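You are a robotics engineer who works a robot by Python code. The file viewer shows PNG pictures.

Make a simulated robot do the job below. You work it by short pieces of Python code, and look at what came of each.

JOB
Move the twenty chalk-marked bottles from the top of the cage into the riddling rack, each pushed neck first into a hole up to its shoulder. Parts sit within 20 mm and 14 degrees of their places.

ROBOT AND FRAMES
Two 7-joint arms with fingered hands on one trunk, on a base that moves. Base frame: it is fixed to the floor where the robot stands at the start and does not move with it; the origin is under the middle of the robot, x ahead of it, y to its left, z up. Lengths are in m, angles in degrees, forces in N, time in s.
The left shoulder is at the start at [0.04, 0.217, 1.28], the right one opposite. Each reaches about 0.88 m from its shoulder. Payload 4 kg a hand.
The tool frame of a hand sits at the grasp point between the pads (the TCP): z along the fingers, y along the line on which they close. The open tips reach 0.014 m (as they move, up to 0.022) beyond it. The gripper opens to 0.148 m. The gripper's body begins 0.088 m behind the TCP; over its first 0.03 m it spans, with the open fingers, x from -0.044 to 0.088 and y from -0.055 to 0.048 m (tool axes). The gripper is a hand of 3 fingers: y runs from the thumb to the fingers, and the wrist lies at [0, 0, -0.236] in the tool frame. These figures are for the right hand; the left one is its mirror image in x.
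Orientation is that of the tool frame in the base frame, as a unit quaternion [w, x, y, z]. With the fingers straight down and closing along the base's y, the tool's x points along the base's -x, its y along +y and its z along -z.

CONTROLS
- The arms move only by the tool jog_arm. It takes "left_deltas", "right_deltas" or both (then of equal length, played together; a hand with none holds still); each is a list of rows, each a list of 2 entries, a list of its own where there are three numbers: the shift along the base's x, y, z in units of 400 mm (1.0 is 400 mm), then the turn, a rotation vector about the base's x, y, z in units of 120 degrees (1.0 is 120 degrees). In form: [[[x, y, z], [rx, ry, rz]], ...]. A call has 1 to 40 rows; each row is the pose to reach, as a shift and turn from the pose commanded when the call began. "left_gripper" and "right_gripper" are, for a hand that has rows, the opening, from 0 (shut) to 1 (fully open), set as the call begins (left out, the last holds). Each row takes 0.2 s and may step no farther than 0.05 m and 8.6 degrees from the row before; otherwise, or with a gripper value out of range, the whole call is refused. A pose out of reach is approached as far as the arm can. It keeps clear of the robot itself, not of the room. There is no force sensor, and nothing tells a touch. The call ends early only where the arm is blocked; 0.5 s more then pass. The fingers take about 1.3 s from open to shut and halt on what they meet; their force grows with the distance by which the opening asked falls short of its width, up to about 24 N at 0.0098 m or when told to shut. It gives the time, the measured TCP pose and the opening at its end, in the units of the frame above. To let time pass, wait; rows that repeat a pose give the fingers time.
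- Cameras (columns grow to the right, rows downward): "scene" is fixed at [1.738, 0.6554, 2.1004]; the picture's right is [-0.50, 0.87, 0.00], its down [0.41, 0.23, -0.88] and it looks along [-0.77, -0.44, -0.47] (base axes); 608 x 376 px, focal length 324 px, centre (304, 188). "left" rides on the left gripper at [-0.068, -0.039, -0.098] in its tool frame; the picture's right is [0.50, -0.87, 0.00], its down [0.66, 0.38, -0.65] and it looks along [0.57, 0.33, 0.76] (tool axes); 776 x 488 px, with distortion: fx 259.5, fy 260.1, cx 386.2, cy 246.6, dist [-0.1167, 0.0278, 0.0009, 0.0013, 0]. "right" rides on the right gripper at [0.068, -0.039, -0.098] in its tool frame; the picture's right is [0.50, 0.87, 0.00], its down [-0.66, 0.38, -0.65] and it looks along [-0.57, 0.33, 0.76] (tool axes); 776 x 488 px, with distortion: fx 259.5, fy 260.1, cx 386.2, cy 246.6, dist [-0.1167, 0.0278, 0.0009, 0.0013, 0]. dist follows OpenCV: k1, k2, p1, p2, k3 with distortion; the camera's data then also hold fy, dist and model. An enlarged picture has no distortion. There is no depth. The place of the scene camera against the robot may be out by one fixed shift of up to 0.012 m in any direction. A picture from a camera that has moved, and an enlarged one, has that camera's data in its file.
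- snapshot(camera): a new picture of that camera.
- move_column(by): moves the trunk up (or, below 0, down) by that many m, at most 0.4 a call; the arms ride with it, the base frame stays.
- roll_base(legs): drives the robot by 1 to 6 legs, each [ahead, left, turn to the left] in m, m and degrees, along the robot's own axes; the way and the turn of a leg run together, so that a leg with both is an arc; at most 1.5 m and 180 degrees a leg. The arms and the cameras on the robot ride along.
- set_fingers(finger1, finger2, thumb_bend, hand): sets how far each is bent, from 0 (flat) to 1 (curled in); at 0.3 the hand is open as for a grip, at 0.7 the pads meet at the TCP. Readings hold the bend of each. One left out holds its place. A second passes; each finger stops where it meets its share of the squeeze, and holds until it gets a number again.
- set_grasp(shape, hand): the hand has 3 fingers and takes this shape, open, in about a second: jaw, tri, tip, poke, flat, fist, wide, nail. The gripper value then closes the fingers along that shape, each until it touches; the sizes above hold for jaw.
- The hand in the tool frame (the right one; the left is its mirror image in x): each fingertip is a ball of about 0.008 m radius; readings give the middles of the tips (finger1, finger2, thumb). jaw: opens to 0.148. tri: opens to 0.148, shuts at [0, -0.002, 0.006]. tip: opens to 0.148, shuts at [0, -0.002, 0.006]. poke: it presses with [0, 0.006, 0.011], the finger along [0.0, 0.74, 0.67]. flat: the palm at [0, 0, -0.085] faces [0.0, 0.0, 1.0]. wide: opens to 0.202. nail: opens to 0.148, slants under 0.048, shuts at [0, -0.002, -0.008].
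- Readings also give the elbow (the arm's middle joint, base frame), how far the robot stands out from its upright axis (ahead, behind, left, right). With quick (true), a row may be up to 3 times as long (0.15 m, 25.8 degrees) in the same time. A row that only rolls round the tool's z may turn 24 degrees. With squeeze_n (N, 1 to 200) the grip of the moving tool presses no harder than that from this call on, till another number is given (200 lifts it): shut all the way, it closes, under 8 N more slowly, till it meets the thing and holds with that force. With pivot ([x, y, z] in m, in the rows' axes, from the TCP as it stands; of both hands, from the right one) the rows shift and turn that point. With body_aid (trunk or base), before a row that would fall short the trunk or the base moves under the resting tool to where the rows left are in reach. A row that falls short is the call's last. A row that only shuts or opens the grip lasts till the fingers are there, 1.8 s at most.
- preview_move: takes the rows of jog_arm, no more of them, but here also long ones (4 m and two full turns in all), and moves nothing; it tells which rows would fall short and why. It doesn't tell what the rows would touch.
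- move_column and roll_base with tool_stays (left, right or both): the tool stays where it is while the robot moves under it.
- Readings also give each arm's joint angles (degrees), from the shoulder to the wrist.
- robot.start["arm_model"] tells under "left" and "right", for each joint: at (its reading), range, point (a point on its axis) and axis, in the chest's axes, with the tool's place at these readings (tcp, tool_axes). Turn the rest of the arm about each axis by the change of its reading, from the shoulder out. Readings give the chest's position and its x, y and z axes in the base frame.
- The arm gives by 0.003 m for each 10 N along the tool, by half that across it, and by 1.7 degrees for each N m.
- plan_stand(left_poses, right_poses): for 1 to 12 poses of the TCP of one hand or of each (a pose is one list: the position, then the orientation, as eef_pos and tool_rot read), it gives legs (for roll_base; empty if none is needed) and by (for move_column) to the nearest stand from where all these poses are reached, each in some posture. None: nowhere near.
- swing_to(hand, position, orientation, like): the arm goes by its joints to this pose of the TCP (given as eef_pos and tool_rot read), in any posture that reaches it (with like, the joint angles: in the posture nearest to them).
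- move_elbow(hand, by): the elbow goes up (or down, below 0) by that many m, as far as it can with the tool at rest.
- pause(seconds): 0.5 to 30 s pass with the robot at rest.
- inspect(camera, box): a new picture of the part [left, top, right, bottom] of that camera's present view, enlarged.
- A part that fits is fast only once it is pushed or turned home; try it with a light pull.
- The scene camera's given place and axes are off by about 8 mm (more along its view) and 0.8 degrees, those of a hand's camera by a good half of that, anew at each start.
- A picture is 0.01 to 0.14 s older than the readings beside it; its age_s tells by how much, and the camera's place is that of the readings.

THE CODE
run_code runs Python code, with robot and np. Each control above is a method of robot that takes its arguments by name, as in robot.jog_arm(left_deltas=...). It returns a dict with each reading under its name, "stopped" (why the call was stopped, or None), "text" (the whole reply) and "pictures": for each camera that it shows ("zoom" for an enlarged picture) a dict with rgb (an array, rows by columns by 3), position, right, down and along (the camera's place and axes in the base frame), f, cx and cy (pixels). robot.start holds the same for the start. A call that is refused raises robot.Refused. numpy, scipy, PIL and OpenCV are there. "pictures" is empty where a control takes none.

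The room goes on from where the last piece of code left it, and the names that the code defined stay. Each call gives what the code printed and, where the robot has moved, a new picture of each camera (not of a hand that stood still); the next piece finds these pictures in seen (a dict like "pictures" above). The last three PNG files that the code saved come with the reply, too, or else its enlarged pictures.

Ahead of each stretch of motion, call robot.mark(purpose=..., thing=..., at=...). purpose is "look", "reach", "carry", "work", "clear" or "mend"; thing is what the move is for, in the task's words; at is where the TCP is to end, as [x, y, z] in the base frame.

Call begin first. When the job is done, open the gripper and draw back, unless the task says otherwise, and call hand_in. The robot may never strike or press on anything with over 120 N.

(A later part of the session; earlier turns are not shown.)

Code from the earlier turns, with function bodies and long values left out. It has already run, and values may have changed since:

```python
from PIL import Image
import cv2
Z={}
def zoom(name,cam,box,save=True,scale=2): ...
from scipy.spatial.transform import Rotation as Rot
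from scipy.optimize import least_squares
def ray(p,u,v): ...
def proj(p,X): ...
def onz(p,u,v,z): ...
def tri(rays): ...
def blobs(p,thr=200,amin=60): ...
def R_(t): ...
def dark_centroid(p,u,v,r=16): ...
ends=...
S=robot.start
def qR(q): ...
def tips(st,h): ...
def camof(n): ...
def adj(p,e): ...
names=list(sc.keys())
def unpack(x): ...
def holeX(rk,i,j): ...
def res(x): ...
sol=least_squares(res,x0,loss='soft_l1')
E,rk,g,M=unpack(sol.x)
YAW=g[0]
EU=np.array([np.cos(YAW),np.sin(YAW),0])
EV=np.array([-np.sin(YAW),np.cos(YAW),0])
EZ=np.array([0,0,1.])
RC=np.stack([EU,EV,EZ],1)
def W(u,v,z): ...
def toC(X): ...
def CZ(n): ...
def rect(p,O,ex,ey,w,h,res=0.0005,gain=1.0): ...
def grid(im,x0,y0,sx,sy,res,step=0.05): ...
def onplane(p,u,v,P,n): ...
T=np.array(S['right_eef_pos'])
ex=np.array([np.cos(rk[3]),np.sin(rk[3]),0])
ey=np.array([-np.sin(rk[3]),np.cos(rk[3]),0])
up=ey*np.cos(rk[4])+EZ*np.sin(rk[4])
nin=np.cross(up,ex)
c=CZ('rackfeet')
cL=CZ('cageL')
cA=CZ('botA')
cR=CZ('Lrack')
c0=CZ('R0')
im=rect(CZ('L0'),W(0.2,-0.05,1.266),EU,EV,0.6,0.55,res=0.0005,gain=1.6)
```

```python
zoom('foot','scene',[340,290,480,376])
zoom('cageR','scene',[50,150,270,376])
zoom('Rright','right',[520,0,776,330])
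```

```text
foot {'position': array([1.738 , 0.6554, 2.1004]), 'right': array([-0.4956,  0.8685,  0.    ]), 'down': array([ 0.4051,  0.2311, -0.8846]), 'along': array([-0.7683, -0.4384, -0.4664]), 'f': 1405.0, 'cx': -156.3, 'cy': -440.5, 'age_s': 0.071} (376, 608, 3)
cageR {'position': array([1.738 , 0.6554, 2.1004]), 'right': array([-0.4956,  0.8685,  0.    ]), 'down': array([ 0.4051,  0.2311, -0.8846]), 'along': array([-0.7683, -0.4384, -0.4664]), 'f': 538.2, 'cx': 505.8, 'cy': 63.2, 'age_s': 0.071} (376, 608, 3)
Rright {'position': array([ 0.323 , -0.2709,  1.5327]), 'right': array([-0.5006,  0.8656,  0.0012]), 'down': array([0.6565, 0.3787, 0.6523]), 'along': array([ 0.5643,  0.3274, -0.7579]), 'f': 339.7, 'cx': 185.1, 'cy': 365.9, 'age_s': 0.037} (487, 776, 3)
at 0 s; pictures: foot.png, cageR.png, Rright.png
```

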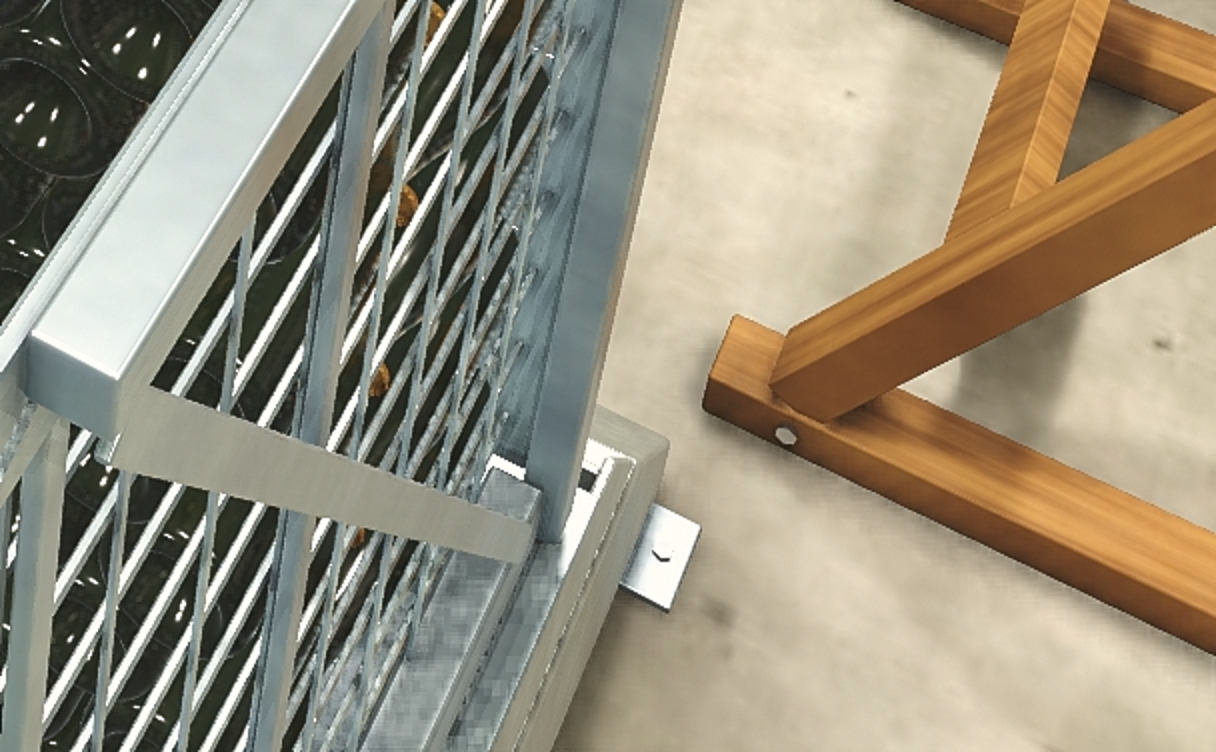

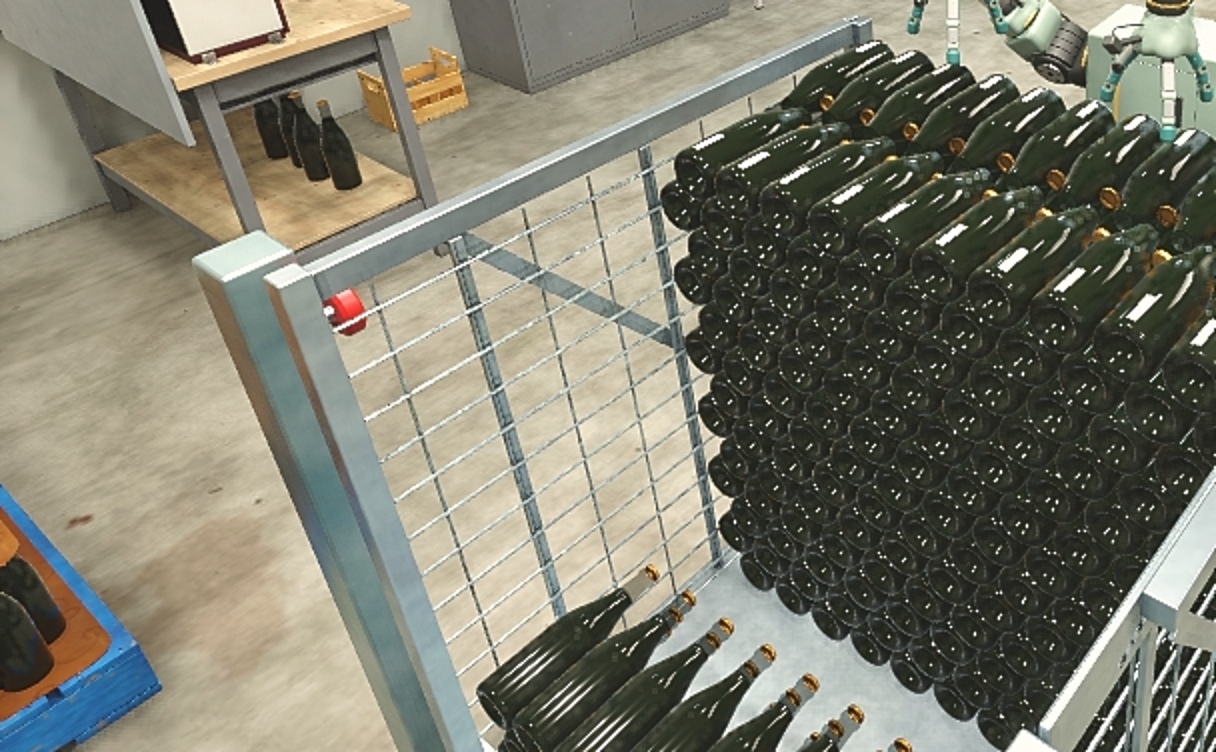

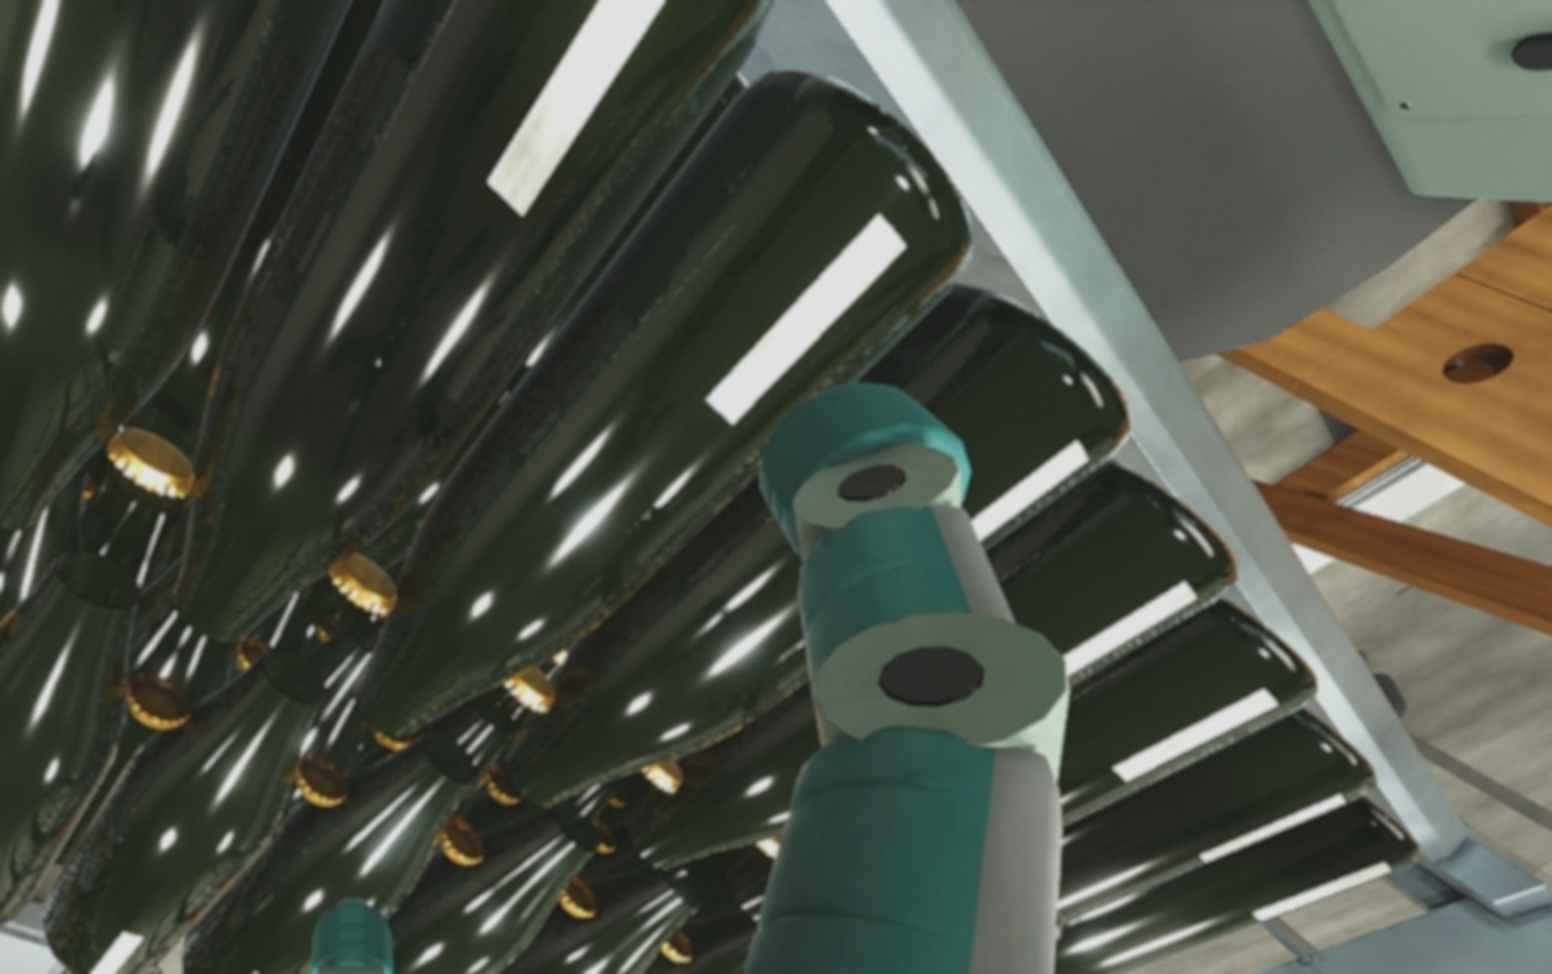

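```python
c=CZ('foot')
for nm,uv in dict(postbot=(555,540),plate1=(702,523),plate2=(668,610),plate3=(620,585),plate4=(655,503),frame_corner=(668,440),frame_c2=(597,405),frame_low=(660,480),frame_end=(555,750),white=(635,460),rackfoot=(702,408),rackfoottop=(735,315)).items():
    print(nm,[toC(onz(c,uv[0]/2,uv[1]/2,z))[:2] for z in(0,0.1,0.2,0.3,0.4)])
c=CZ('Rright')
for uv in[(1180,360),(1260,340),(1340,300),(1410,255),(1480,200),(1415,195),(1310,0)]:
    print(uv,[toC(onz(c,uv[0]/2,uv[1]/2,z))[:2] for z in(0.8,0.9,1.0,1.1,1.2)])
c=CZ('cageL')
for uv in[(215,100),(205,68),(180,60)]:
    print(uv,[toC(onz(c,uv[0]/2,uv[1]/2,z))[:2] for z in(0.8,0.9,1.0,1.1,1.2)])
zoom('body','scene',[330,160,430,222])
```

```text
postbot [array([0.0289, 0.5087]), array([0.1078, 0.5212]), array([0.1866, 0.5337]), array([0.2654, 0.5462]), array([0.3443, 0.5587])]
plate1 [array([-0.0542,  0.6043]), array([0.0286, 0.6122]), array([0.1114, 0.6202]), array([0.1942, 0.6281]), array([0.277 , 0.6361])]
plate2 [array([0.039 , 0.6044]), array([0.1174, 0.6124]), array([0.1957, 0.6203]), array([0.2741, 0.6282]), array([0.3524, 0.6362])]
plate3 [array([0.0389, 0.5656]), array([0.1173, 0.5754]), array([0.1956, 0.5852]), array([0.274, 0.595]), array([0.3524, 0.6048])]
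plate4 [array([-0.0509,  0.5664]), array([0.0317, 0.5762]), array([0.1144, 0.5859]), array([0.197 , 0.5957]), array([0.2796, 0.6054])]
frame_corner [array([-0.1169,  0.5572]), array([-0.0311,  0.5674]), array([0.0546, 0.5776]), array([0.1404, 0.5878]), array([0.2262, 0.598 ])]
frame_c2 [array([-0.1172,  0.496 ]), array([-0.0314,  0.5092]), array([0.0544, 0.5223]), array([0.1402, 0.5354]), array([0.226 , 0.5485])]
frame_low [array([-0.0748,  0.5633]), array([0.009 , 0.5732]), array([0.0928, 0.5831]), array([0.1765, 0.593 ]), array([0.2603, 0.6029])]
frame_end [array([0.2029, 0.5676]), array([0.2734, 0.5773]), array([0.344, 0.587]), array([0.4145, 0.5967]), array([0.4851, 0.6064])]
white [array([-0.082,  0.54 ]), array([0.0021, 0.551 ]), array([0.0862, 0.562 ]), array([0.1704, 0.573 ]), array([0.2545, 0.584 ])]
rackfoot [array([-0.1648,  0.572 ]), array([-0.0767,  0.5815]), array([0.0113, 0.591 ]), array([0.0994, 0.6004]), array([0.1875, 0.6099])]
rackfoottop [array([-0.2777,  0.5682]), array([-0.1843,  0.5779]), array([-0.0908,  0.5875]), array([0.0026, 0.5972]), array([0.0961, 0.6069])]
(1180, 360) [array([0.0232, 0.4971]), array([0.0664, 0.3956]), array([0.1096, 0.2941]), array([0.1527, 0.1926]), array([0.1959, 0.0911])]
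(1260, 340) [array([-0.0266,  0.5399]), array([0.0234, 0.4325]), array([0.0734, 0.3251]), array([0.1234, 0.2178]), array([0.1734, 0.1104])]
(1340, 300) [array([-0.0795,  0.5598]), array([-0.0223,  0.4497]), array([0.035 , 0.3396]), array([0.0922, 0.2295]), array([0.1495, 0.1194])]
(1410, 255) [array([-0.125 ,  0.5658]), array([-0.0615,  0.4549]), array([0.0019, 0.344 ]), array([0.0654, 0.2331]), array([0.1289, 0.1222])]
(1480, 200) [array([-0.1689,  0.5617]), array([-0.0994,  0.4513]), array([-0.0299,  0.341 ]), array([0.0396, 0.2306]), array([0.1091, 0.1203])]
(1415, 195) [array([-0.1383,  0.5108]), array([-0.073 ,  0.4074]), array([-0.0077,  0.3041]), array([0.0576, 0.2007]), array([0.1229, 0.0973])]
(1310, 0) [array([-0.1232,  0.2877]), array([-0.0599,  0.2149]), array([0.0033, 0.1421]), array([0.0665, 0.0693]), array([ 0.1298, -0.0035])]
(215, 100) [array([-0.6542, -0.0339]), array([-0.4742,  0.0281]), array([-0.2942,  0.0901]), array([-0.1142,  0.1521]), array([0.0658, 0.2141])]
(205, 68) [array([-0.7035, -0.063 ]), array([-0.5197,  0.0013]), array([-0.3359,  0.0655]), array([-0.1521,  0.1297]), array([0.0317, 0.1939])]
(180, 60) [array([-0.7054, -0.0864]), array([-0.5215, -0.0204]), array([-0.3375,  0.0457]), array([-0.1536,  0.1117]), array([0.0304, 0.1777])]
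body {'position': array([1.738 , 0.6554, 2.1004]), 'right': array([-0.4956,  0.8685,  0.    ]), 'down': array([ 0.4051,  0.2311, -0.8846]), 'along': array([-0.7683, -0.4384, -0.4664]), 'f': 1962.0, 'cx': -156.9, 'cy': 169.8, 'age_s': 0.071} (376, 608, 3)
at 0 s; pictures: body.png
```

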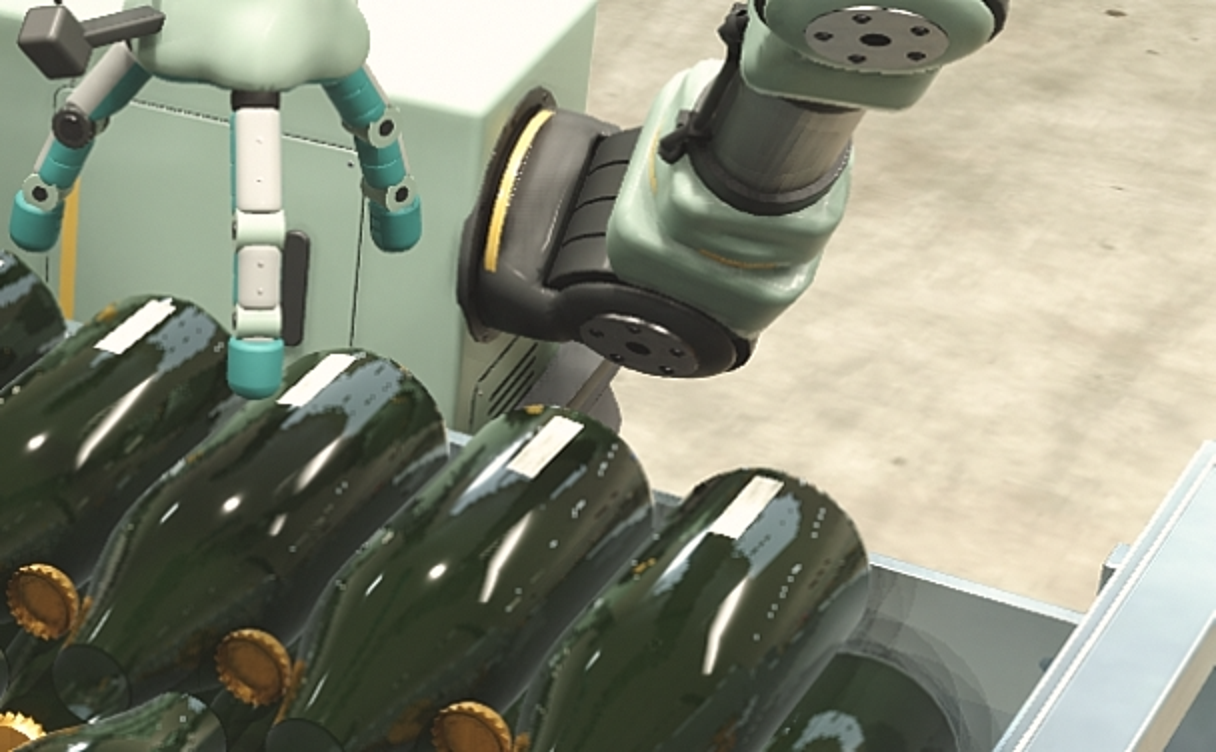

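```python
AM=S['arm_model']
def _rot(a,t):
    K=np.array([[0,-a[2],a[1]],[a[2],0,-a[0]],[-a[1],a[0],0]]);return np.eye(3)+np.sin(t)*K+(1-np.cos(t))*K@K
ARM={}
for h in('left','right'):
    m=AM[h]; ax=np.array(m['axis'],float); ax/=np.linalg.norm(ax,axis=1)[:,None]
    U,_,Vt=np.linalg.svd(np.array(m['tool_axes']).T)
    ARM[h]=dict(q0=np.radians(m['at']),lim=np.radians(m['range']),p=np.array(m['point']),a=ax,t=np.array(m['tcp']),R=U@Vt)
def fk(h,q):
    A=ARM[h];Rm=np.eye(3);t=np.zeros(3);P=[];Ax=[]
    for i in range(7):
        P.append(Rm@A['p'][i]+t);Ax.append(Rm@A['a'][i])
        Ri=_rot(A['a'][i],q[i]-A['q0'][i]); t=t+Rm@(A['p'][i]-Ri@A['p'][i]); Rm=Rm@Ri
    return Rm@A['t']+t,Rm@A['R'],np.array(P),np.array(Ax)
def ik(h,p,Rt,q,it=60,qref=None,kn=0.1):
    q=np.array(q,float);lim=ARM[h]['lim']
    for k in range(it):
        t,Rm,P,Ax=fk(h,q)
        e=np.concatenate([p-t,0.3*Rot.from_matrix(Rt@Rm.T).as_rotvec()])
        J=np.concatenate([np.cross(Ax,t-P).T,0.3*Ax.T])
        Ji=J.T@np.linalg.inv(J@J.T+1e-4*np.eye(6))
        dq=Ji@e
        if qref is not None and k<it-10: dq+=(np.eye(7)-Ji@J)@(qref-q)*kn
        elif np.linalg.norm(e)<1e-4: break
        m=np.abs(dq).max()
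        if m>0.3:dq*=0.3/m
        q=np.clip(q+dq,lim[:,0],lim[:,1])
    t,Rm,P,Ax=fk(h,q)
    return q,np.linalg.norm(np.concatenate([p-t,0.3*Rot.from_matrix(Rt@Rm.T).as_rotvec()]))
for h in ARM:
    t,Rm,P,Ax=fk(h,np.zeros(7)); print(h,t,'\n',Rm,'\n',P,'\n',Ax)
```

```text
left [ 0.0384  0.2169 -0.8779] 
 [[-0.0001  1.      0.0039]
 [ 1.      0.0001 -0.0002]
 [-0.0002  0.0039 -1.    ]] 
 [[ 0.0351  0.147   0.0009]
 [ 0.0351  0.2171  0.0009]
 [ 0.0355  0.2171 -0.1087]
 [ 0.0665  0.2171 -0.3643]
 [ 0.0368  0.217  -0.4533]
 [ 0.0375  0.2169 -0.6422]
 [ 0.0378  0.2169 -0.6972]] 
 [[ 0.     -1.      0.0004]
 [ 1.      0.0001  0.0038]
 [-0.0037  0.0003  1.    ]
 [ 0.     -1.      0.0003]
 [-0.0038  0.0002  1.    ]
 [-0.0018 -0.8658  0.5004]
 [-0.0039  0.0002  1.    ]]
right [ 0.0383 -0.2163 -0.8777] 
 [[ 0.      1.      0.0037]
 [ 1.     -0.     -0.0005]
 [-0.0005  0.0037 -1.    ]] 
 [[ 0.0351 -0.1459  0.001 ]
 [ 0.0351 -0.216   0.001 ]
 [ 0.0356 -0.2161 -0.1086]
 [ 0.0667 -0.2161 -0.3641]
 [ 0.0369 -0.2162 -0.453 ]
 [ 0.0375 -0.2163 -0.642 ]
 [ 0.0376 -0.2163 -0.697 ]] 
 [[ 0.     -1.      0.0004]
 [-1.      0.     -0.0039]
 [ 0.0039 -0.0003 -1.    ]
 [ 0.     -1.      0.0003]
 [ 0.0037 -0.0004 -1.    ]
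 [ 0.0018 -0.8662 -0.4998]
 [ 0.0037 -0.0005 -1.    ]]
at 0 s; pictures: none, as the robot has not moved
```

```python
ST=dict(S)
LOG=[]
def pose(h,st=None):
    st=st or ST
    return np.array(st[h+'_eef_pos']),qR(st[h+'_tool_rot']).as_matrix()
def chest(st=None):
    st=st or ST
    U,_,Vt=np.linalg.svd(np.array(st['chest axes']).T); return np.array(st['chest position']),U@Vt
CMD={h:pose(h) for h in('left','right')}
def rv(R): return Rot.from_matrix(R).as_rotvec()
def Rv(v): return Rot.from_rotvec(v).as_matrix()
def lerp(A,B,t): return A[0]+(B[0]-A[0])*t, Rv(rv(B[1]@A[1].T)*t)@A[1]
def dist(A,B): return np.linalg.norm(B[0]-A[0]),np.degrees(np.linalg.norm(rv(B[1]@A[1].T)))
def dense(wps,blend=0.45):
    # wps: list of (p,R,speed[,blend]) ; speed 0..1 applies on the segment that ends there
    out=[(wps[0][0],wps[0][1],wps[1][2])];n=len(wps)
    L=[max(dist(wps[i],wps[i+1])[0],dist(wps[i],wps[i+1])[1]*0.0055,1e-6) for i in range(n-1)]
    r=[0]+[min(blend*L[i-1],blend*L[i],wps[i][3] if len(wps[i])>3 else 0.08) for i in range(1,n-1)]+[0]
    for i in range(n-1):
        a=r[i]/L[i];b=1-r[i+1]/L[i]
        for t in np.linspace(a,b,30)[1:]: out.append((*lerp(wps[i],wps[i+1],t),wps[i+1][2]))
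        if i<n-2:
            A=lerp(wps[i],wps[i+1],b);B=lerp(wps[i+1],wps[i+2],r[i+1]/L[i+1])
            for t in np.linspace(0,1,16)[1:]:
                out.append((*lerp(lerp(A,wps[i+1],t),lerp(wps[i+1],B,t),t),wps[i+1][2]*(1-t)+wps[i+2][2]*t))
    return out
def timed(wps,acc=0.33,n=None):
    D=dense(wps); ds=np.array([max(dist(D[i],D[i+1])[0]/0.046,dist(D[i],D[i+1])[1]/8.0,1e-9) for i in range(len(D)-1)])
    v=np.array([d[2] for d in D],float);v[0]=v[-1]=0.08
    for i in range(1,len(v)): v[i]=min(v[i],np.sqrt(v[i-1]**2+2*acc*ds[i-1]))
    for i in range(len(v)-2,-1,-1): v[i]=min(v[i],np.sqrt(v[i+1]**2+2*acc*ds[i]))
    t=np.concatenate([[0],np.cumsum(ds*2/(v[1:]+v[:-1]))]); N=max(int(np.ceil(t[-1])),1)
    if n: N=max(n,N)
    out=[]
    for k in range(1,N+1):
        tk=t[-1]*k/N;i=min(np.searchsorted(t,tk)-1,len(D)-2); out.append(lerp(D[i],D[i+1],min(1,(tk-t[i])/(t[i+1]-t[i]))))
    return out
def torows(P,ref): return [[list(map(float,(p-ref[0])/0.4)),list(map(float,np.degrees(rv(R@ref[1].T))/120))] for p,R in P]
def upd(r):
    for k,v in r.items():
        if k not in('pictures',): ST[k]=v
    if r.get('stopped'): print('STOPPED:',r['stopped'])
    LOG.append({k:v for k,v in r.items() if k!='pictures'})
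    return r
def show(h):
    p,R=pose(h);c=CMD[h]
    print(h,'C',toC(p),'err(tool) mm',np.round(1000*(p-c[0])@R,1),'deg',np.round(np.degrees(rv(R@c[1].T))@R,2),'w',ST[h+'_gripper_width'],'q',ST[h+'_joint angles'],'elb',toC(ST[h+'_elbow']),'t',ST['clock'])
def plan(paths,acc=0.33):
    P={h:timed([(*pose(h),1)]+list(w),acc) for h,w in paths.items()}
    N=max(len(p) for p in P.values())
    return {h:timed([(*pose(h),1)]+list(w),acc,N) for h,w in paths.items()}
def preview(paths):
    P=plan(paths); kw={h+'_deltas':torows(P[h][::(2 if len(P[h])>40 else 1)],pose(h)) for h in P}
    r=robot.preview_move(**kw); print(len(list(P.values())[0]),'rows;',r['text']); return r
def go(paths,grip=None,acc=0.33,**extra):
    P=plan(paths,acc);ref={h:pose(h) for h in P};N=len(list(P.values())[0]);k=0
    while k<N:
        kw={h+'_deltas':torows(P[h][k:k+40],ref[h]) for h in P}
        if grip and k==0: kw.update({h+'_gripper':g for h,g in grip.items()})
        r=upd(robot.jog_arm(**kw,**extra))
        for h in P:
            e=P[h][min(k+40,N)-1]; CMD[h]=(CMD[h][0]+e[0]-ref[h][0],e[1]@ref[h][1].T@CMD[h][1]); ref[h]=e
        k+=40
        if r.get('stopped'): print(r['text']);break
    for h in P: show(h)
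    return r
ZB=1.266;UN=0.254;UF=0.771
def bv(row,j): return (-0.0706 if row=='N' else -0.0232)+0.094*(j-4.5)
def ztip(r): return 0.006+0.008*(1-((r-0.045)/0.037)**2)
R0=0.0757
def grasp(h,row,j,sig=1,th=25,s=0.113,short=0.004,gap=0.0015,cam=1,dv=0,dz=0):
    a=EU if row=='N' else -EU; base=W(UN if row=='N' else UF,bv(row,j)+dv,ZB+dz); G=base+a*s
    t=np.radians(th); z=-np.cos(t)*EZ-np.sin(t)*sig*EV; x=a*(1 if h=='left' else -1)*cam; y=np.cross(z,x)
    fingers_on_nb=(y@EV)*sig<0
    yc=R0/2-0.0535-gap if fingers_on_nb else -R0+0.052+gap
    zc=ztip(R0)+short
    return G-y*yc-z*zc,np.stack([x,y,z],1)
def appr(sig,deg=13): return np.cos(np.radians(deg))*EZ+np.sin(np.radians(deg))*sig*EV
gp,gR=grasp('left','N',9)
hov=gp+0.075*appr(1)
p0,R0_=pose('left')
mid=((p0+hov)/2+[0,0,0.025],Rv(rv(gR@(Rv([0,0,np.pi])@R0_).T)*0.5)@Rv([0,0,np.pi/2])@R0_,1,0.2)
path={'left':[mid,(hov,gR,1)]}
print(toC(gp),toC(hov));preview(path)
```

```text
[0.367  0.3421 1.2846] [0.367  0.359  1.3576]
25 rows; every row is in reach
left fingertips at the last pose, as now bent (base frame): [[0.316, 0.298, 1.372], [0.458, 0.288, 1.372], [0.394, 0.405, 1.32]]
at 0 s; pictures: scene
```

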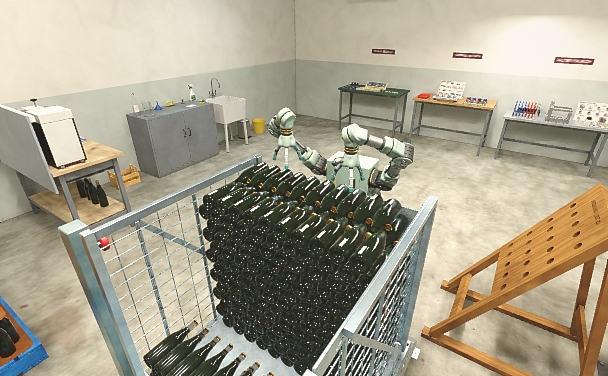

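```python
PROF_S=np.array([0,0.008,0.155,0.175,0.197,0.225,0.255,0.29,0.32]);PROF_R=np.array([0.038,0.044,0.044,0.0412,0.035,0.0265,0.0205,0.017,0.0165])
def sd_bottle(X,base,a):
    d=X-base;s=d@a;r=np.linalg.norm(d-s[:,None]*a,axis=1);dr=r-np.interp(s,PROF_S,PROF_R);ds=np.maximum(-s,s-0.32)
    return np.where(ds>0,np.hypot(np.maximum(dr,0),ds),np.maximum(dr,ds))
def sd_box(Xl,lo,hi):
    q=np.maximum(np.array(lo)-Xl,Xl-np.array(hi));return np.linalg.norm(np.maximum(q,0),axis=1)+np.minimum(q.max(1),0)
RK=dict(o=rk[:3].copy(),ex=ex.copy(),up=up.copy(),n=nin.copy())
def hole(i,j): return RK['o']+RK['ex']*0.125*(j-2)+RK['up']*0.16*i
SIN=0.245
incage={(r_,j) for r_ in'NF' for j in range(10)}; inrack=set()
def env(X,skip=(),cage=None,rack=None):
    cage=incage if cage is None else cage; rack=inrack if rack is None else rack
    C=toC(X);D={}
    if C[:,0].max()>0.0:
        for (r_,j) in cage:
            if (r_,j) not in skip: D[r_+str(j)]=sd_bottle(X,W(UN if r_=='N' else UF,bv(r_,j),ZB),EU if r_=='N' else -EU)
        D['lowN']=np.min([sd_bottle(X,W(UN,bv('F',j),ZB-0.0744),EU) for j in range(10)],0)
        D['lowF']=np.min([sd_bottle(X,W(UF,bv('N',j),ZB-0.0744),-EU) for j in range(11)],0)
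    D['gate']=sd_box(C,[0.215,-0.56,0],[0.245,0.51,1.262]);D['stack']=sd_box(C,[0.24,-0.56,0],[0.78,0.51,1.19])
    D['railL']=sd_box(C,[0.18,0.495,0],[1.4,0.545,1.338]);D['railR']=sd_box(C,[0.2,-0.59,0],[1.4,-0.549,1.338])
    Xr=(X-RK['o'])@np.stack([RK['ex'],RK['up'],RK['n']],1)
    if 'board' not in skip: D['board']=sd_box(Xr,[-0.33,-0.72,0],[0.33,0.75,0.05])
    for (i,j) in rack:
        if (i,j) not in skip: D['r%d%d'%(i,j)]=sd_bottle(X,hole(i,j)-RK['n']*SIN,RK['n'])
    return D
def finger_pts(r):
    # (radial, z, radius) along one finger whose tip stands at radial r
    P=np.array([[0.082,0.006,0.0085],[0.0793,-0.0045,0.009],[0.0765,-0.015,0.009],[0.072,-0.027,0.010],[0.067,-0.038,0.010],[0.062,-0.05,0.012],[0.054,-0.063,0.012],[0.046,-0.076,0.012]])
    pv=np.array([0.04,-0.088]);L=np.hypot(*(P[0,:2]-pv));a=np.arcsin((r-0.04)/L)-np.arcsin(0.042/L)
    d=P[:,:2]-pv;c,s=np.cos(a),np.sin(a)
    return np.column_stack([pv[0]+d[:,0]*c+d[:,1]*s,pv[1]-d[:,0]*s+d[:,1]*c,P[:,2]])
def hand_pts(h,r=R0):
    F=finger_pts(r);o=[]
    for ang in(30,150,270):
        c,s=np.cos(np.radians(ang)),np.sin(np.radians(ang))
        o+=[[f[0]*c,f[0]*s,f[1],f[2]] for f in F]+[[0.031*c,0.031*s,z,0.019] for z in(-0.1,-0.118)]
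    o+=[[0,0,-0.14,0.04],[0,0,-0.17,0.036],[0,0,-0.205,0.045],[0,0,-0.24,0.062]]
    sx=-1 if h=='left' else 1
    o+=[[sx*0.074,-0.043,-0.106,0.017],[sx*0.055,-0.032,-0.112,0.012]]
    return np.array(o)
def clear_hand(h,P,r=R0,skip=(),extra=None,top=4,**kw):
    H=hand_pts(h,r) if extra is None else np.vstack([hand_pts(h,r),extra]);res={}
    for k,(p,R) in enumerate(P):
        for n,d in env(p+H[:,:3]@R.T,skip,**kw).items():
            d=d-H[:,3];m=d.min()
            if n not in res or m<res[n][0]: res[n]=(round(float(m),4),k,int(d.argmin()))
    return sorted(res.items(),key=lambda kv:kv[1][0])[:top]
print(clear_hand('left',plan(path)['left']))
print(clear_hand('left',timed([(hov,gR,1),(gp,gR,0.4)])))
c=clear_hand('left',plan(path)['left'])
if c[0][1][0]>0.012:
    robot.mark(purpose='reach',thing='chalk-marked bottle 1',at=list(map(float,gp)))
    r=go(path,grip={'left':0.913})
    print(r['text'])
```

```text
[('N9', (0.0308, 20, 20)), ('railL', (0.0553, 24, 23)), ('F9', (0.0642, 19, 20)), ('N8', (0.0654, 24, 10))]
[('N8', (0.0006, 4, 10)), ('lowN', (0.0012, 4, 20)), ('N9', (0.0026, 4, 10)), ('F8', (0.0126, 4, 0))]
left C [0.3644 0.3603 1.3594] err(tool) mm [-2.6 -0.5 -2.2] deg [-0.32  0.13 -0.17] w 0.1345 q [124.8, 62.4, -82.2, 88.7, -108.8, 148.7, 71.3] elb [0.1626 0.5372 1.3951] t 6.3
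clock: 6.3
left_eef_pos: [0.3891, 0.3335, 1.3594]
left_tool_rot: [0.219, 0.975, -0.033, -0.007]
left_gripper_width: 0.1345
left_shape: jaw
left_bend: [0.34, 0.33, 0.34]
left_fingertips: [[-0.0646, 0.0373, 0.0059], [0.0665, 0.038, 0.0061], [-0.0001, -0.0757, 0.0055]]
left_joint angles: [124.8, 62.4, -82.2, 88.7, -108.8, 148.7, 71.3]
left_elbow: [0.2004, 0.5243, 1.3951]
right_eef_pos: [0.3889, -0.2293, 1.4346]
right_tool_rot: [-0.001, 0.0, 1.0, 0.0]
right_gripper_width: 0.1481
right_shape: jaw
right_bend: [0.3, 0.3, 0.3]
right_fingertips: [[0.071, 0.041, 0.0059], [-0.0706, 0.0412, 0.0062], [-0.0001, -0.0816, 0.0059]]
right_joint angles: [148.2, 36.1, -106.5, 84.2, -106.6, 149.8, 79.1]
right_elbow: [0.2119, -0.4088, 1.5428]
left joints allow a turn about the tool's z of: [240.0, -110.0]
trunk travel left (down, up): [-0.45, 0.056]
robot x, y, heading: [0.0009, 0.0029, -0.2]
stands out: [0.472, 0.276, 0.595, 0.484]
chest position: [0.0039, 0.001, 1.2811]
chest axes: [[1.0, 0.0, -0.0035], [0.0, 1.0, -0.0007], [0.0035, 0.0007, 1.0]]
at 6 s; pictures: scene, left
```

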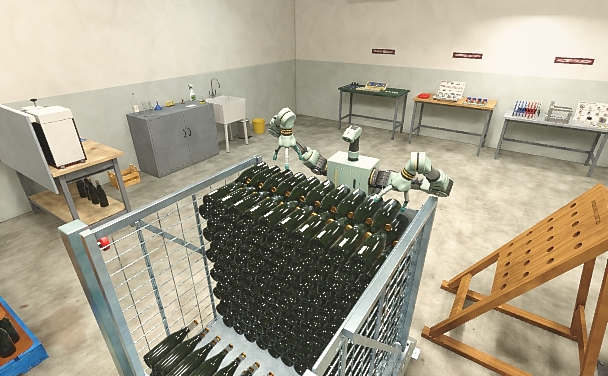

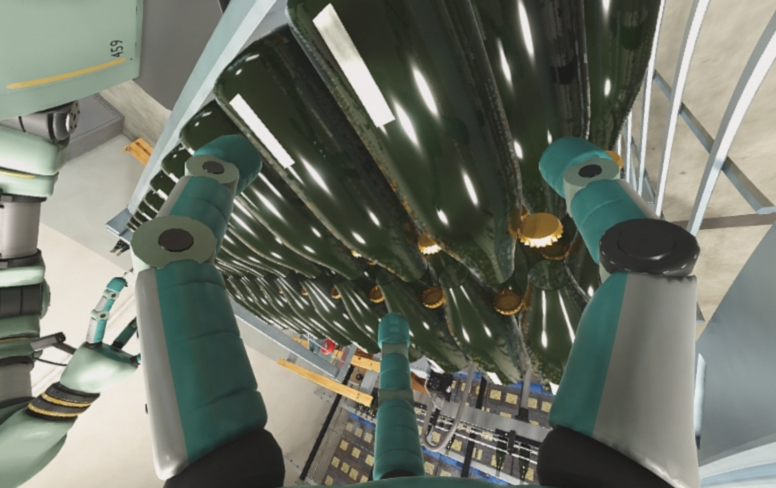

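```python
zoom('L1','left',[130,0,630,330])
zoom('handL2','scene',[360,150,460,240])
p=Z['L1']
for k in('N9','N8','N7','N6'):
    print(k,[2*proj(p,M[names.index(k)]+s*EU*g[1]/2)[0] for s in(-1,1)])
```

```text
L1 {'position': array([0.3259, 0.4163, 1.4311]), 'right': array([ 0.5525,  0.7477, -0.3683]), 'down': array([ 0.6494, -0.1092,  0.7526]), 'along': array([ 0.5226, -0.6549, -0.5459]), 'f': 337.6, 'cx': 399.0, 'cy': 366.2, 'age_s': 0.022} (487, 776, 3)
handL2 {'position': array([1.738 , 0.6554, 2.1004]), 'right': array([-0.4956,  0.8685,  0.    ]), 'down': array([ 0.4051,  0.2311, -0.8846]), 'along': array([-0.7683, -0.4384, -0.4664]), 'f': 1351.6, 'cx': -138.8, 'cy': 158.8, 'age_s': 0.065} (376, 608, 3)
N9 [array([585.6668,  99.5542]), array([764.3013, 413.2143])]
N8 [array([358.2145, 325.5525]), array([524.5411, 516.7854])]
N7 [array([234.5023, 462.1124]), array([373.4031, 588.2976])]
N6 [array([176.4592, 530.5422]), array([296.7428, 627.8052])]
at 6 s; pictures: L1.png, handL2.png
```

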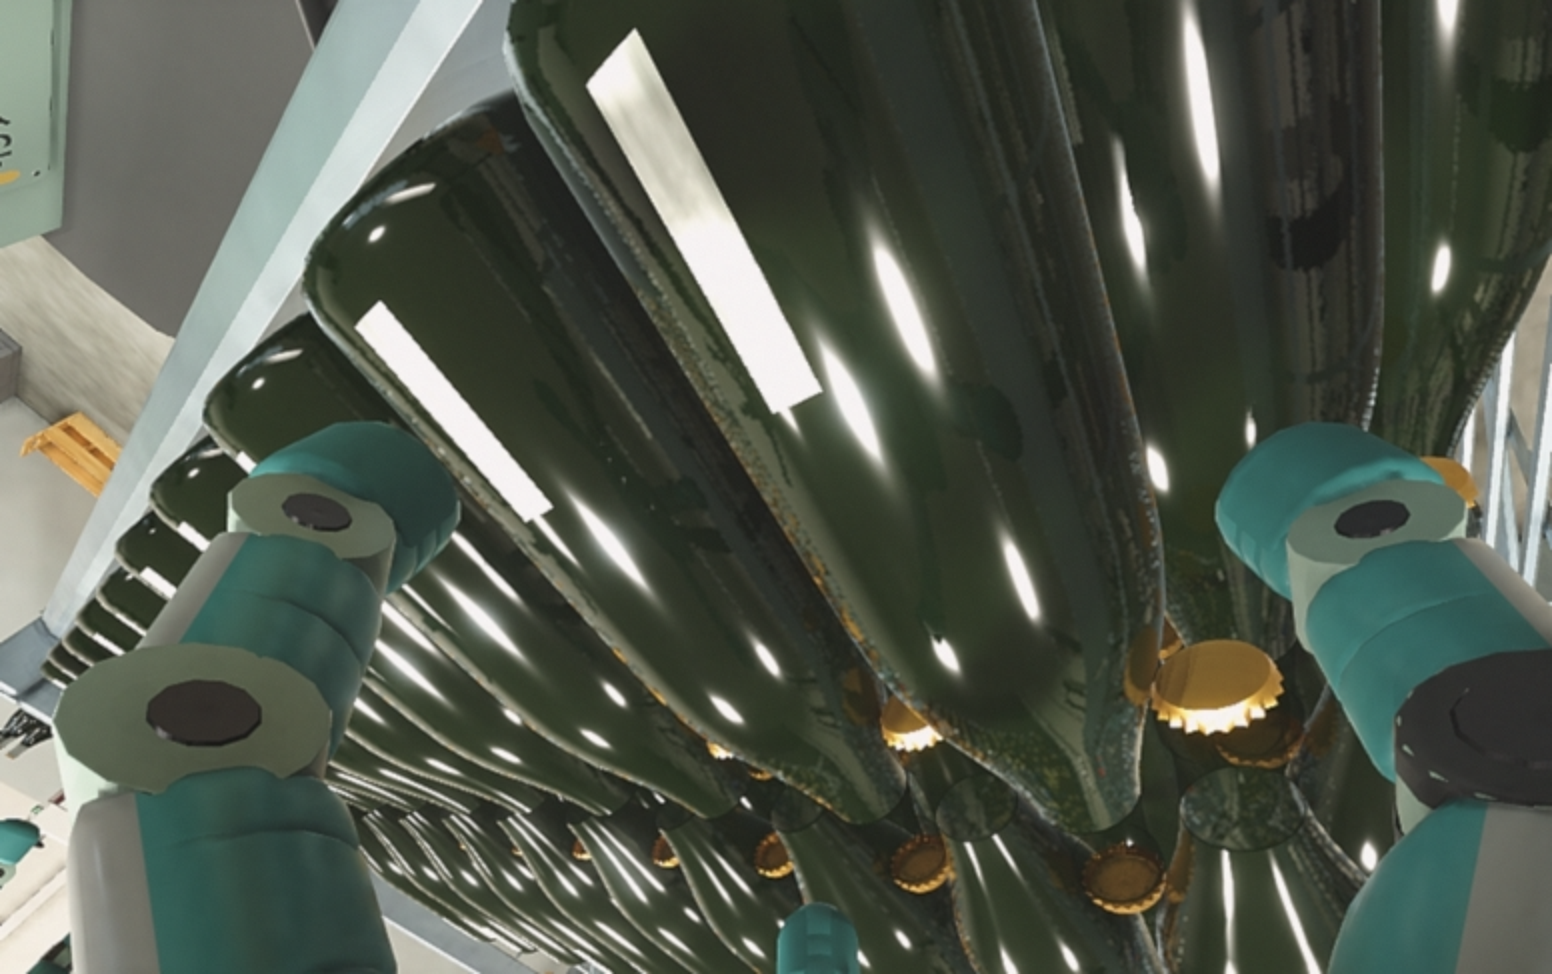

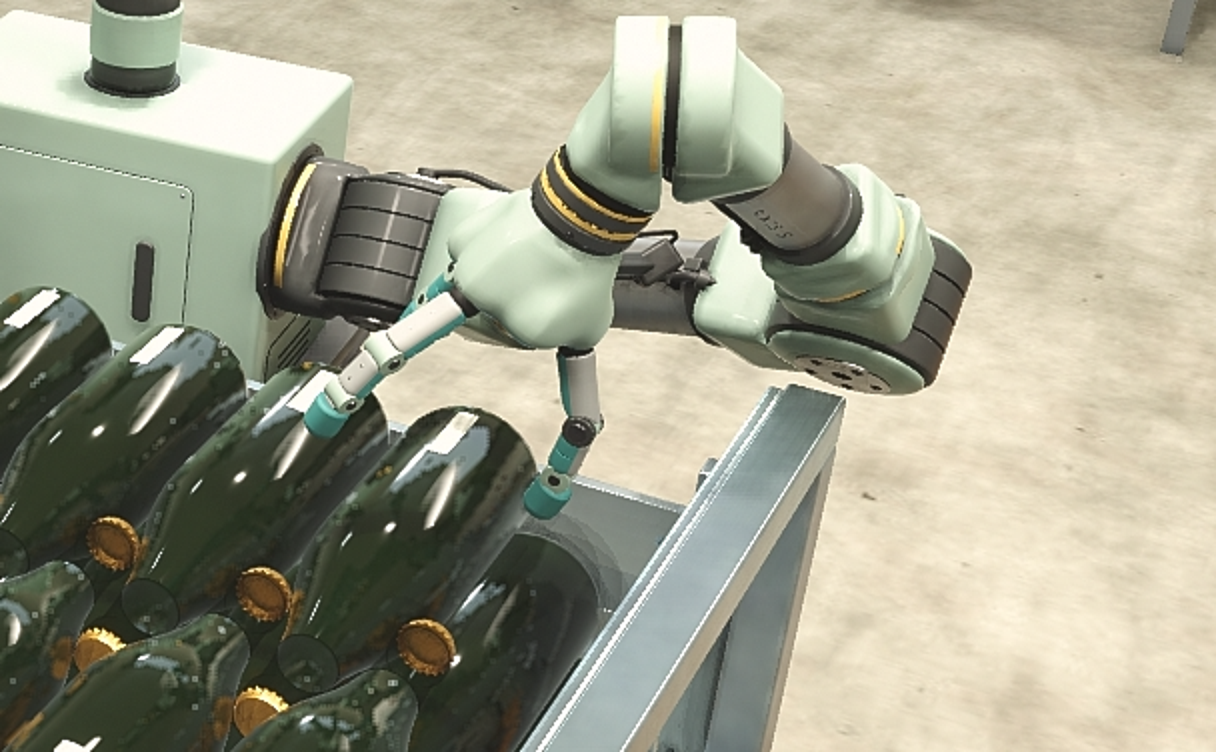

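```python
def adj(p,e):
    q=dict(p);Mx=np.stack([p['right'],p['down'],p['along']],1).astype(float);U,_,Vt=np.linalg.svd(Mx);Mx=U@Vt
    q['position']=np.array(p['position'])+Mx@e[:3];Mx=Mx@Rv(e[3:])
    q['right'],q['down'],q['along']=Mx.T
    return q
ends+= [('L1','N9',-1,611,57),('L1','N9',1,797,402),('L1','N8',-1,368,314),('L1','N8',1,539,515)]
sil=[('L1',9,545,155),('L1',9,700,405),('L1',9,835,610),('L1',9,1038,20),('L1',9,1100,280),('L1',9,1147,500),('L1',8,470,495),('L1',8,600,640),
     ('R1',3,585,0),('R1',3,470,235),('R1',2,543,0),('R1',2,430,250),('R1',4,1000,190),('R1',4,830,420),('R1',3,1020,115),('R1',3,850,350)]
def res2(x):
    E,rk,g,M=unpack(x[:-3]);r=list(res(x[:-3]));vN,zb,Rb=x[-3:]
    d=np.array([np.cos(g[0]),np.sin(g[0]),0]);e=np.array([-d[1],d[0],0])
    for n,j,u,v in sil:
        o,dd=ray(adj(Z[n],E[camof(n)]),u/2,v/2);nn=np.cross(dd,d);nn/=np.linalg.norm(nn)
        r.append((abs((o-(e*(vN+0.094*(j-4.5))+EZ*zb))@nn)-Rb)/0.001)
    r+=[(g[2]-zb-Rb-0.0003)/0.0005,(Rb-0.044)/0.0005,(np.mean(M[:10]@e)-vN)/0.002]
    return np.array(r)
x0=np.concatenate([np.zeros(18),sol.x[18:],[-0.0706,1.266,0.044]])
sol2=least_squares(res2,x0,loss='soft_l1')
E,rk,g,M=unpack(sol2.x[:-3])
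print(sol2.cost,np.round(sol2.fun[-19:],1))
for k in E: print(k,E[k][:3],np.degrees(E[k][3:]))
print('rack',rk,np.degrees(rk[3:5]),toC(rk[:3]));print(np.degrees(g[0]),g,sol2.x[-3:]);print(toC(M)[[0,9,10,19]])
Jm=sol2.jac;cov=np.linalg.inv(Jm.T@Jm);print('sd',np.sqrt(np.diag(cov))[-3:],np.sqrt(np.diag(cov))[18:28])
# elbow prediction by minimum-norm IK
cp,cR=chest(S);q=np.radians(S['left_joint angles'])
for p_,R_m in timed([(*pose('left',S),1)]+path['left']):
    q,e=ik('left',cR.T@(p_-cp),cR.T@R_m,q)
print(np.degrees(q),ST['left_joint angles'])
cp,cR=chest();t,Rm,P,Ax=fk('left',np.radians(ST['left_joint angles']));print(cp+cR@t-pose('left')[0],np.degrees(rv(cR@Rm@pose('left')[1].T)))
```

```text
34.215584045363954 [ 0.2  0.3 -1.3  0.8  0.8 -0.3  0.   0.3  0.2  0.9 -0.1 -0.1 -1.  -1.7 -1.8 -1.3  0.  -1.3  0.3]
S [ 0.0014 -0.0009  0.0077] [ 0.5302 -0.3789 -0.1507]
L [-0.0062 -0.0026  0.0069] [-0.0731 -0.1105 -0.2657]
R [ 0.0071 -0.0004  0.0031] [-0.1263  0.3947 -0.0964]
rack [-0.4324  0.9837  0.6385 -0.0667  1.0462  0.1251  0.1597] [-3.8233 59.9455] [-0.5013  0.9504  0.6385]
-3.8770945354942135 [-0.0677  0.0536  1.3114] [-0.0697  1.2677  0.0434]
[[ 0.3016 -0.4876  1.3113]
 [ 0.2992  0.3534  1.3106]
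 [ 0.7248 -0.4441  1.3113]
 [ 0.7239  0.3975  1.3113]]
sd [0.0015 0.0013 0.0004] [0.0052 0.0044 0.004  0.0033 0.0023 0.0007 0.0006 0.004  0.0003 0.0011]
[ 124.5554   61.5894  -83.2188   87.466  -108.6675  147.9011   70.7546] [124.8, 62.4, -82.2, 88.7, -108.8, 148.7, 71.3]
[-0.0057 -0.0001  0.0031] [ 0.1445 -0.2569 -0.0905]
at 6 s; pictures: none, as the robot has not moved
```

```python
YAW=g[0]
EU=np.array([np.cos(YAW),np.sin(YAW),0]);EV=np.array([-np.sin(YAW),np.cos(YAW),0]);RC=np.stack([EU,EV,EZ],1)
print(toC(M[:10]).mean(0),toC(M[10:]).mean(0))
VN,VF=-0.0697,-0.0225;ZB=1.2673
def bv(row,j): return (VN if row=='N' else VF)+0.094*(j-4.5)
def ztip(r): return 0.006
def setrack(rk):
    ex=np.array([np.cos(rk[3]),np.sin(rk[3]),0]); ey=np.array([-np.sin(rk[3]),np.cos(rk[3]),0]); up=ey*np.cos(rk[4])+EZ*np.sin(rk[4])
    RK.update(o=rk[:3].copy(),ex=ex,up=up,n=np.cross(up,ex))
setrack(rk)
def arm_pts(h,q,cp,cR):
    t,Rm,P,Ax=fk(h,q);Sx,Ex,Wx=P[1],P[3],P[5];o=[]
    for a,r in((0,0.07),(0.2,0.065),(0.4,0.055),(0.6,0.05),(0.8,0.06),(1,0.07)): o.append([*(Sx+(Ex-Sx)*a),r])
    for a,r in((0.25,0.065),(0.5,0.045),(0.75,0.055),(1,0.063)): o.append([*(Ex+(Wx-Ex)*a),r])
    o=np.array(o);o[:,:3]=cp+o[:,:3]@cR.T;return o
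def sim(h,P,q=None,ch=None,skip=(),top=3,**kw):
    cp,cR=ch or chest();q=np.radians(ST[h+'_joint angles']) if q is None else q;res={};emax=0;mm=1e9;Q=[]
    for k,(p,R) in enumerate(P):
        q,e=ik(h,cR.T@(p-cp),cR.T@R,q);emax=max(emax,e);Q.append(q)
        lim=ARM[h]['lim'];mm=min(mm,np.degrees(np.minimum(q-lim[:,0],lim[:,1]-q).min()))
        A=arm_pts(h,q,cp,cR)
        for n,d in env(A[:,:3],skip,**kw).items():
            d=d-A[:,3];m=d.min()
            if n not in res or m<res[n][0]: res[n]=(round(float(m),3),k,int(d.argmin()))
    return dict(q=q,deg=np.round(np.degrees(q)),err=round(emax,4),margin=round(mm,1),clear=sorted(res.items(),key=lambda kv:kv[1][0])[:top])
gp,gR=grasp('left','N',9)
print(sim('left',timed([(*pose('left'),1),(gp,gR,0.4)])))
r=upd(robot.move_elbow(hand='left',by=0.11));show('left')
print(sim('left',timed([(*pose('left'),1),(gp,gR,0.4)])))
print(toC(gp),clear_hand('left',timed([(*pose('left'),1),(gp,gR,0.4)])))
```

```text
[ 0.2999 -0.0691  1.3114] [ 0.7249 -0.0222  1.3113]
{'q': array([ 1.9156,  1.1636, -1.301 ,  1.7576, -1.7823,  2.3138,  1.4876]), 'deg': array([ 110.,   67.,  -75.,  101., -102.,  133.,   85.]), 'err': np.float64(0.0), 'margin': np.float64(18.1), 'clear': [('railL', (-0.047, 4, 5)), ('gate', (0.04, 4, 5)), ('N9', (0.105, 4, 4))]}
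left C [0.3654 0.3579 1.3602] err(tool) mm [-2.8  0.9 -2.4] deg [-0.32  0.13 -0.17] w 0.1345 q [162.1, 54.0, -142.4, 88.6, -70.6, 117.6, 71.1] elb [0.0987 0.5038 1.4927] t 8.2
{'q': array([ 2.7335,  1.0337, -2.4751,  1.7545, -1.2092,  1.7824,  1.437 ]), 'deg': array([ 157.,   59., -142.,  101.,  -69.,  102.,   82.]), 'err': np.float64(0.0), 'margin': np.float64(4.9), 'clear': [('railL', (0.065, 5, 6)), ('gate', (0.118, 5, 1)), ('N9', (0.139, 5, 9))]}
[0.367  0.342  1.2836] [('N8', (-0.0015, 5, 10)), ('lowN', (-0.0011, 5, 20)), ('N9', (0.0023, 5, 11)), ('F8', (0.0117, 5, 0))]
at 8 s; pictures: scene
```

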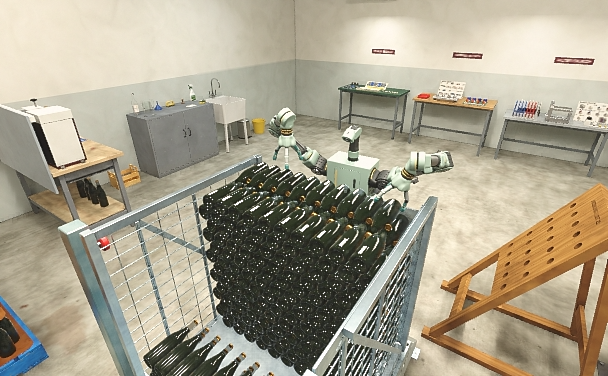

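```python
zoom('handL3','scene',[372,175,432,215])
c=CZ('handL3');p,R=pose('left');print(2*proj(c,tips(ST,'left')))
```

```text
handL3 {'position': array([1.738 , 0.6554, 2.1004]), 'right': array([-0.4956,  0.8685,  0.    ]), 'down': array([ 0.4051,  0.2311, -0.8846]), 'along': array([-0.7683, -0.4384, -0.4664]), 'f': 3041.0, 'cx': -617.2, 'cy': 122.2, 'age_s': 0.043} (376, 608, 3)
[[322.1123 268.8104]
 [119.4841 474.1049]
 [599.8999 648.9969]]
at 8 s; pictures: handL3.png
```

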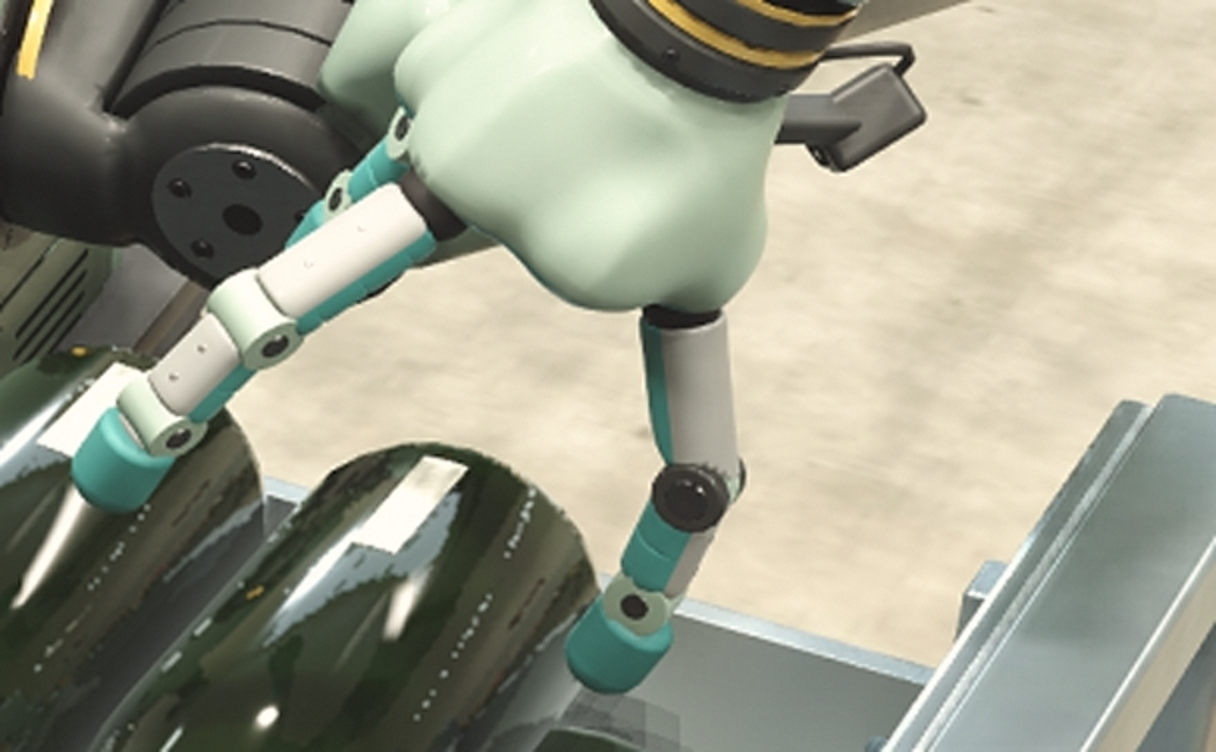

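```python
p,R=pose('left')
for nm,(u,v),off in[('tip',(615,655),0),('end',(603,680),0),('dj',(633,607),0.010),('mj',(686,497),0.012),('base',(682,318),0.0)]:
    X=onplane(c,u/2,v/2,p+R[:,0]*off,R[:,0]); print(nm,(X-p)@R)
# the same joints from the hand's own camera
c=CZ('L1')
for nm,(u,v) in[('dj',(1372,519)),('mj',(1530,712))]:
    X=onplane(c,u/2,v/2,p-R[:,0]*0.010,R[:,0]); print(nm,(X-p)@R)
c=CZ('L0');p,R=pose('left',S)
for nm,(u,v) in[('dj',(1190,339)),('mj',(1250,487))]:
    X=onplane(c,u/2,v/2,p-R[:,0]*0.010,R[:,0]); print(nm,(X-p)@R)
```

```text
tip [ 0.     -0.0794  0.0042]
end [ 0.     -0.081   0.0121]
dj [ 0.01   -0.0752 -0.0163]
mj [ 0.012  -0.0684 -0.0511]
base [ 0.     -0.0415 -0.0826]
dj [-0.01   -0.075  -0.0178]
mj [-0.01   -0.0689 -0.0485]
dj [-0.01   -0.0739 -0.0189]
mj [-0.01   -0.0626 -0.0492]
at 8 s; pictures: none, as the robot has not moved
```

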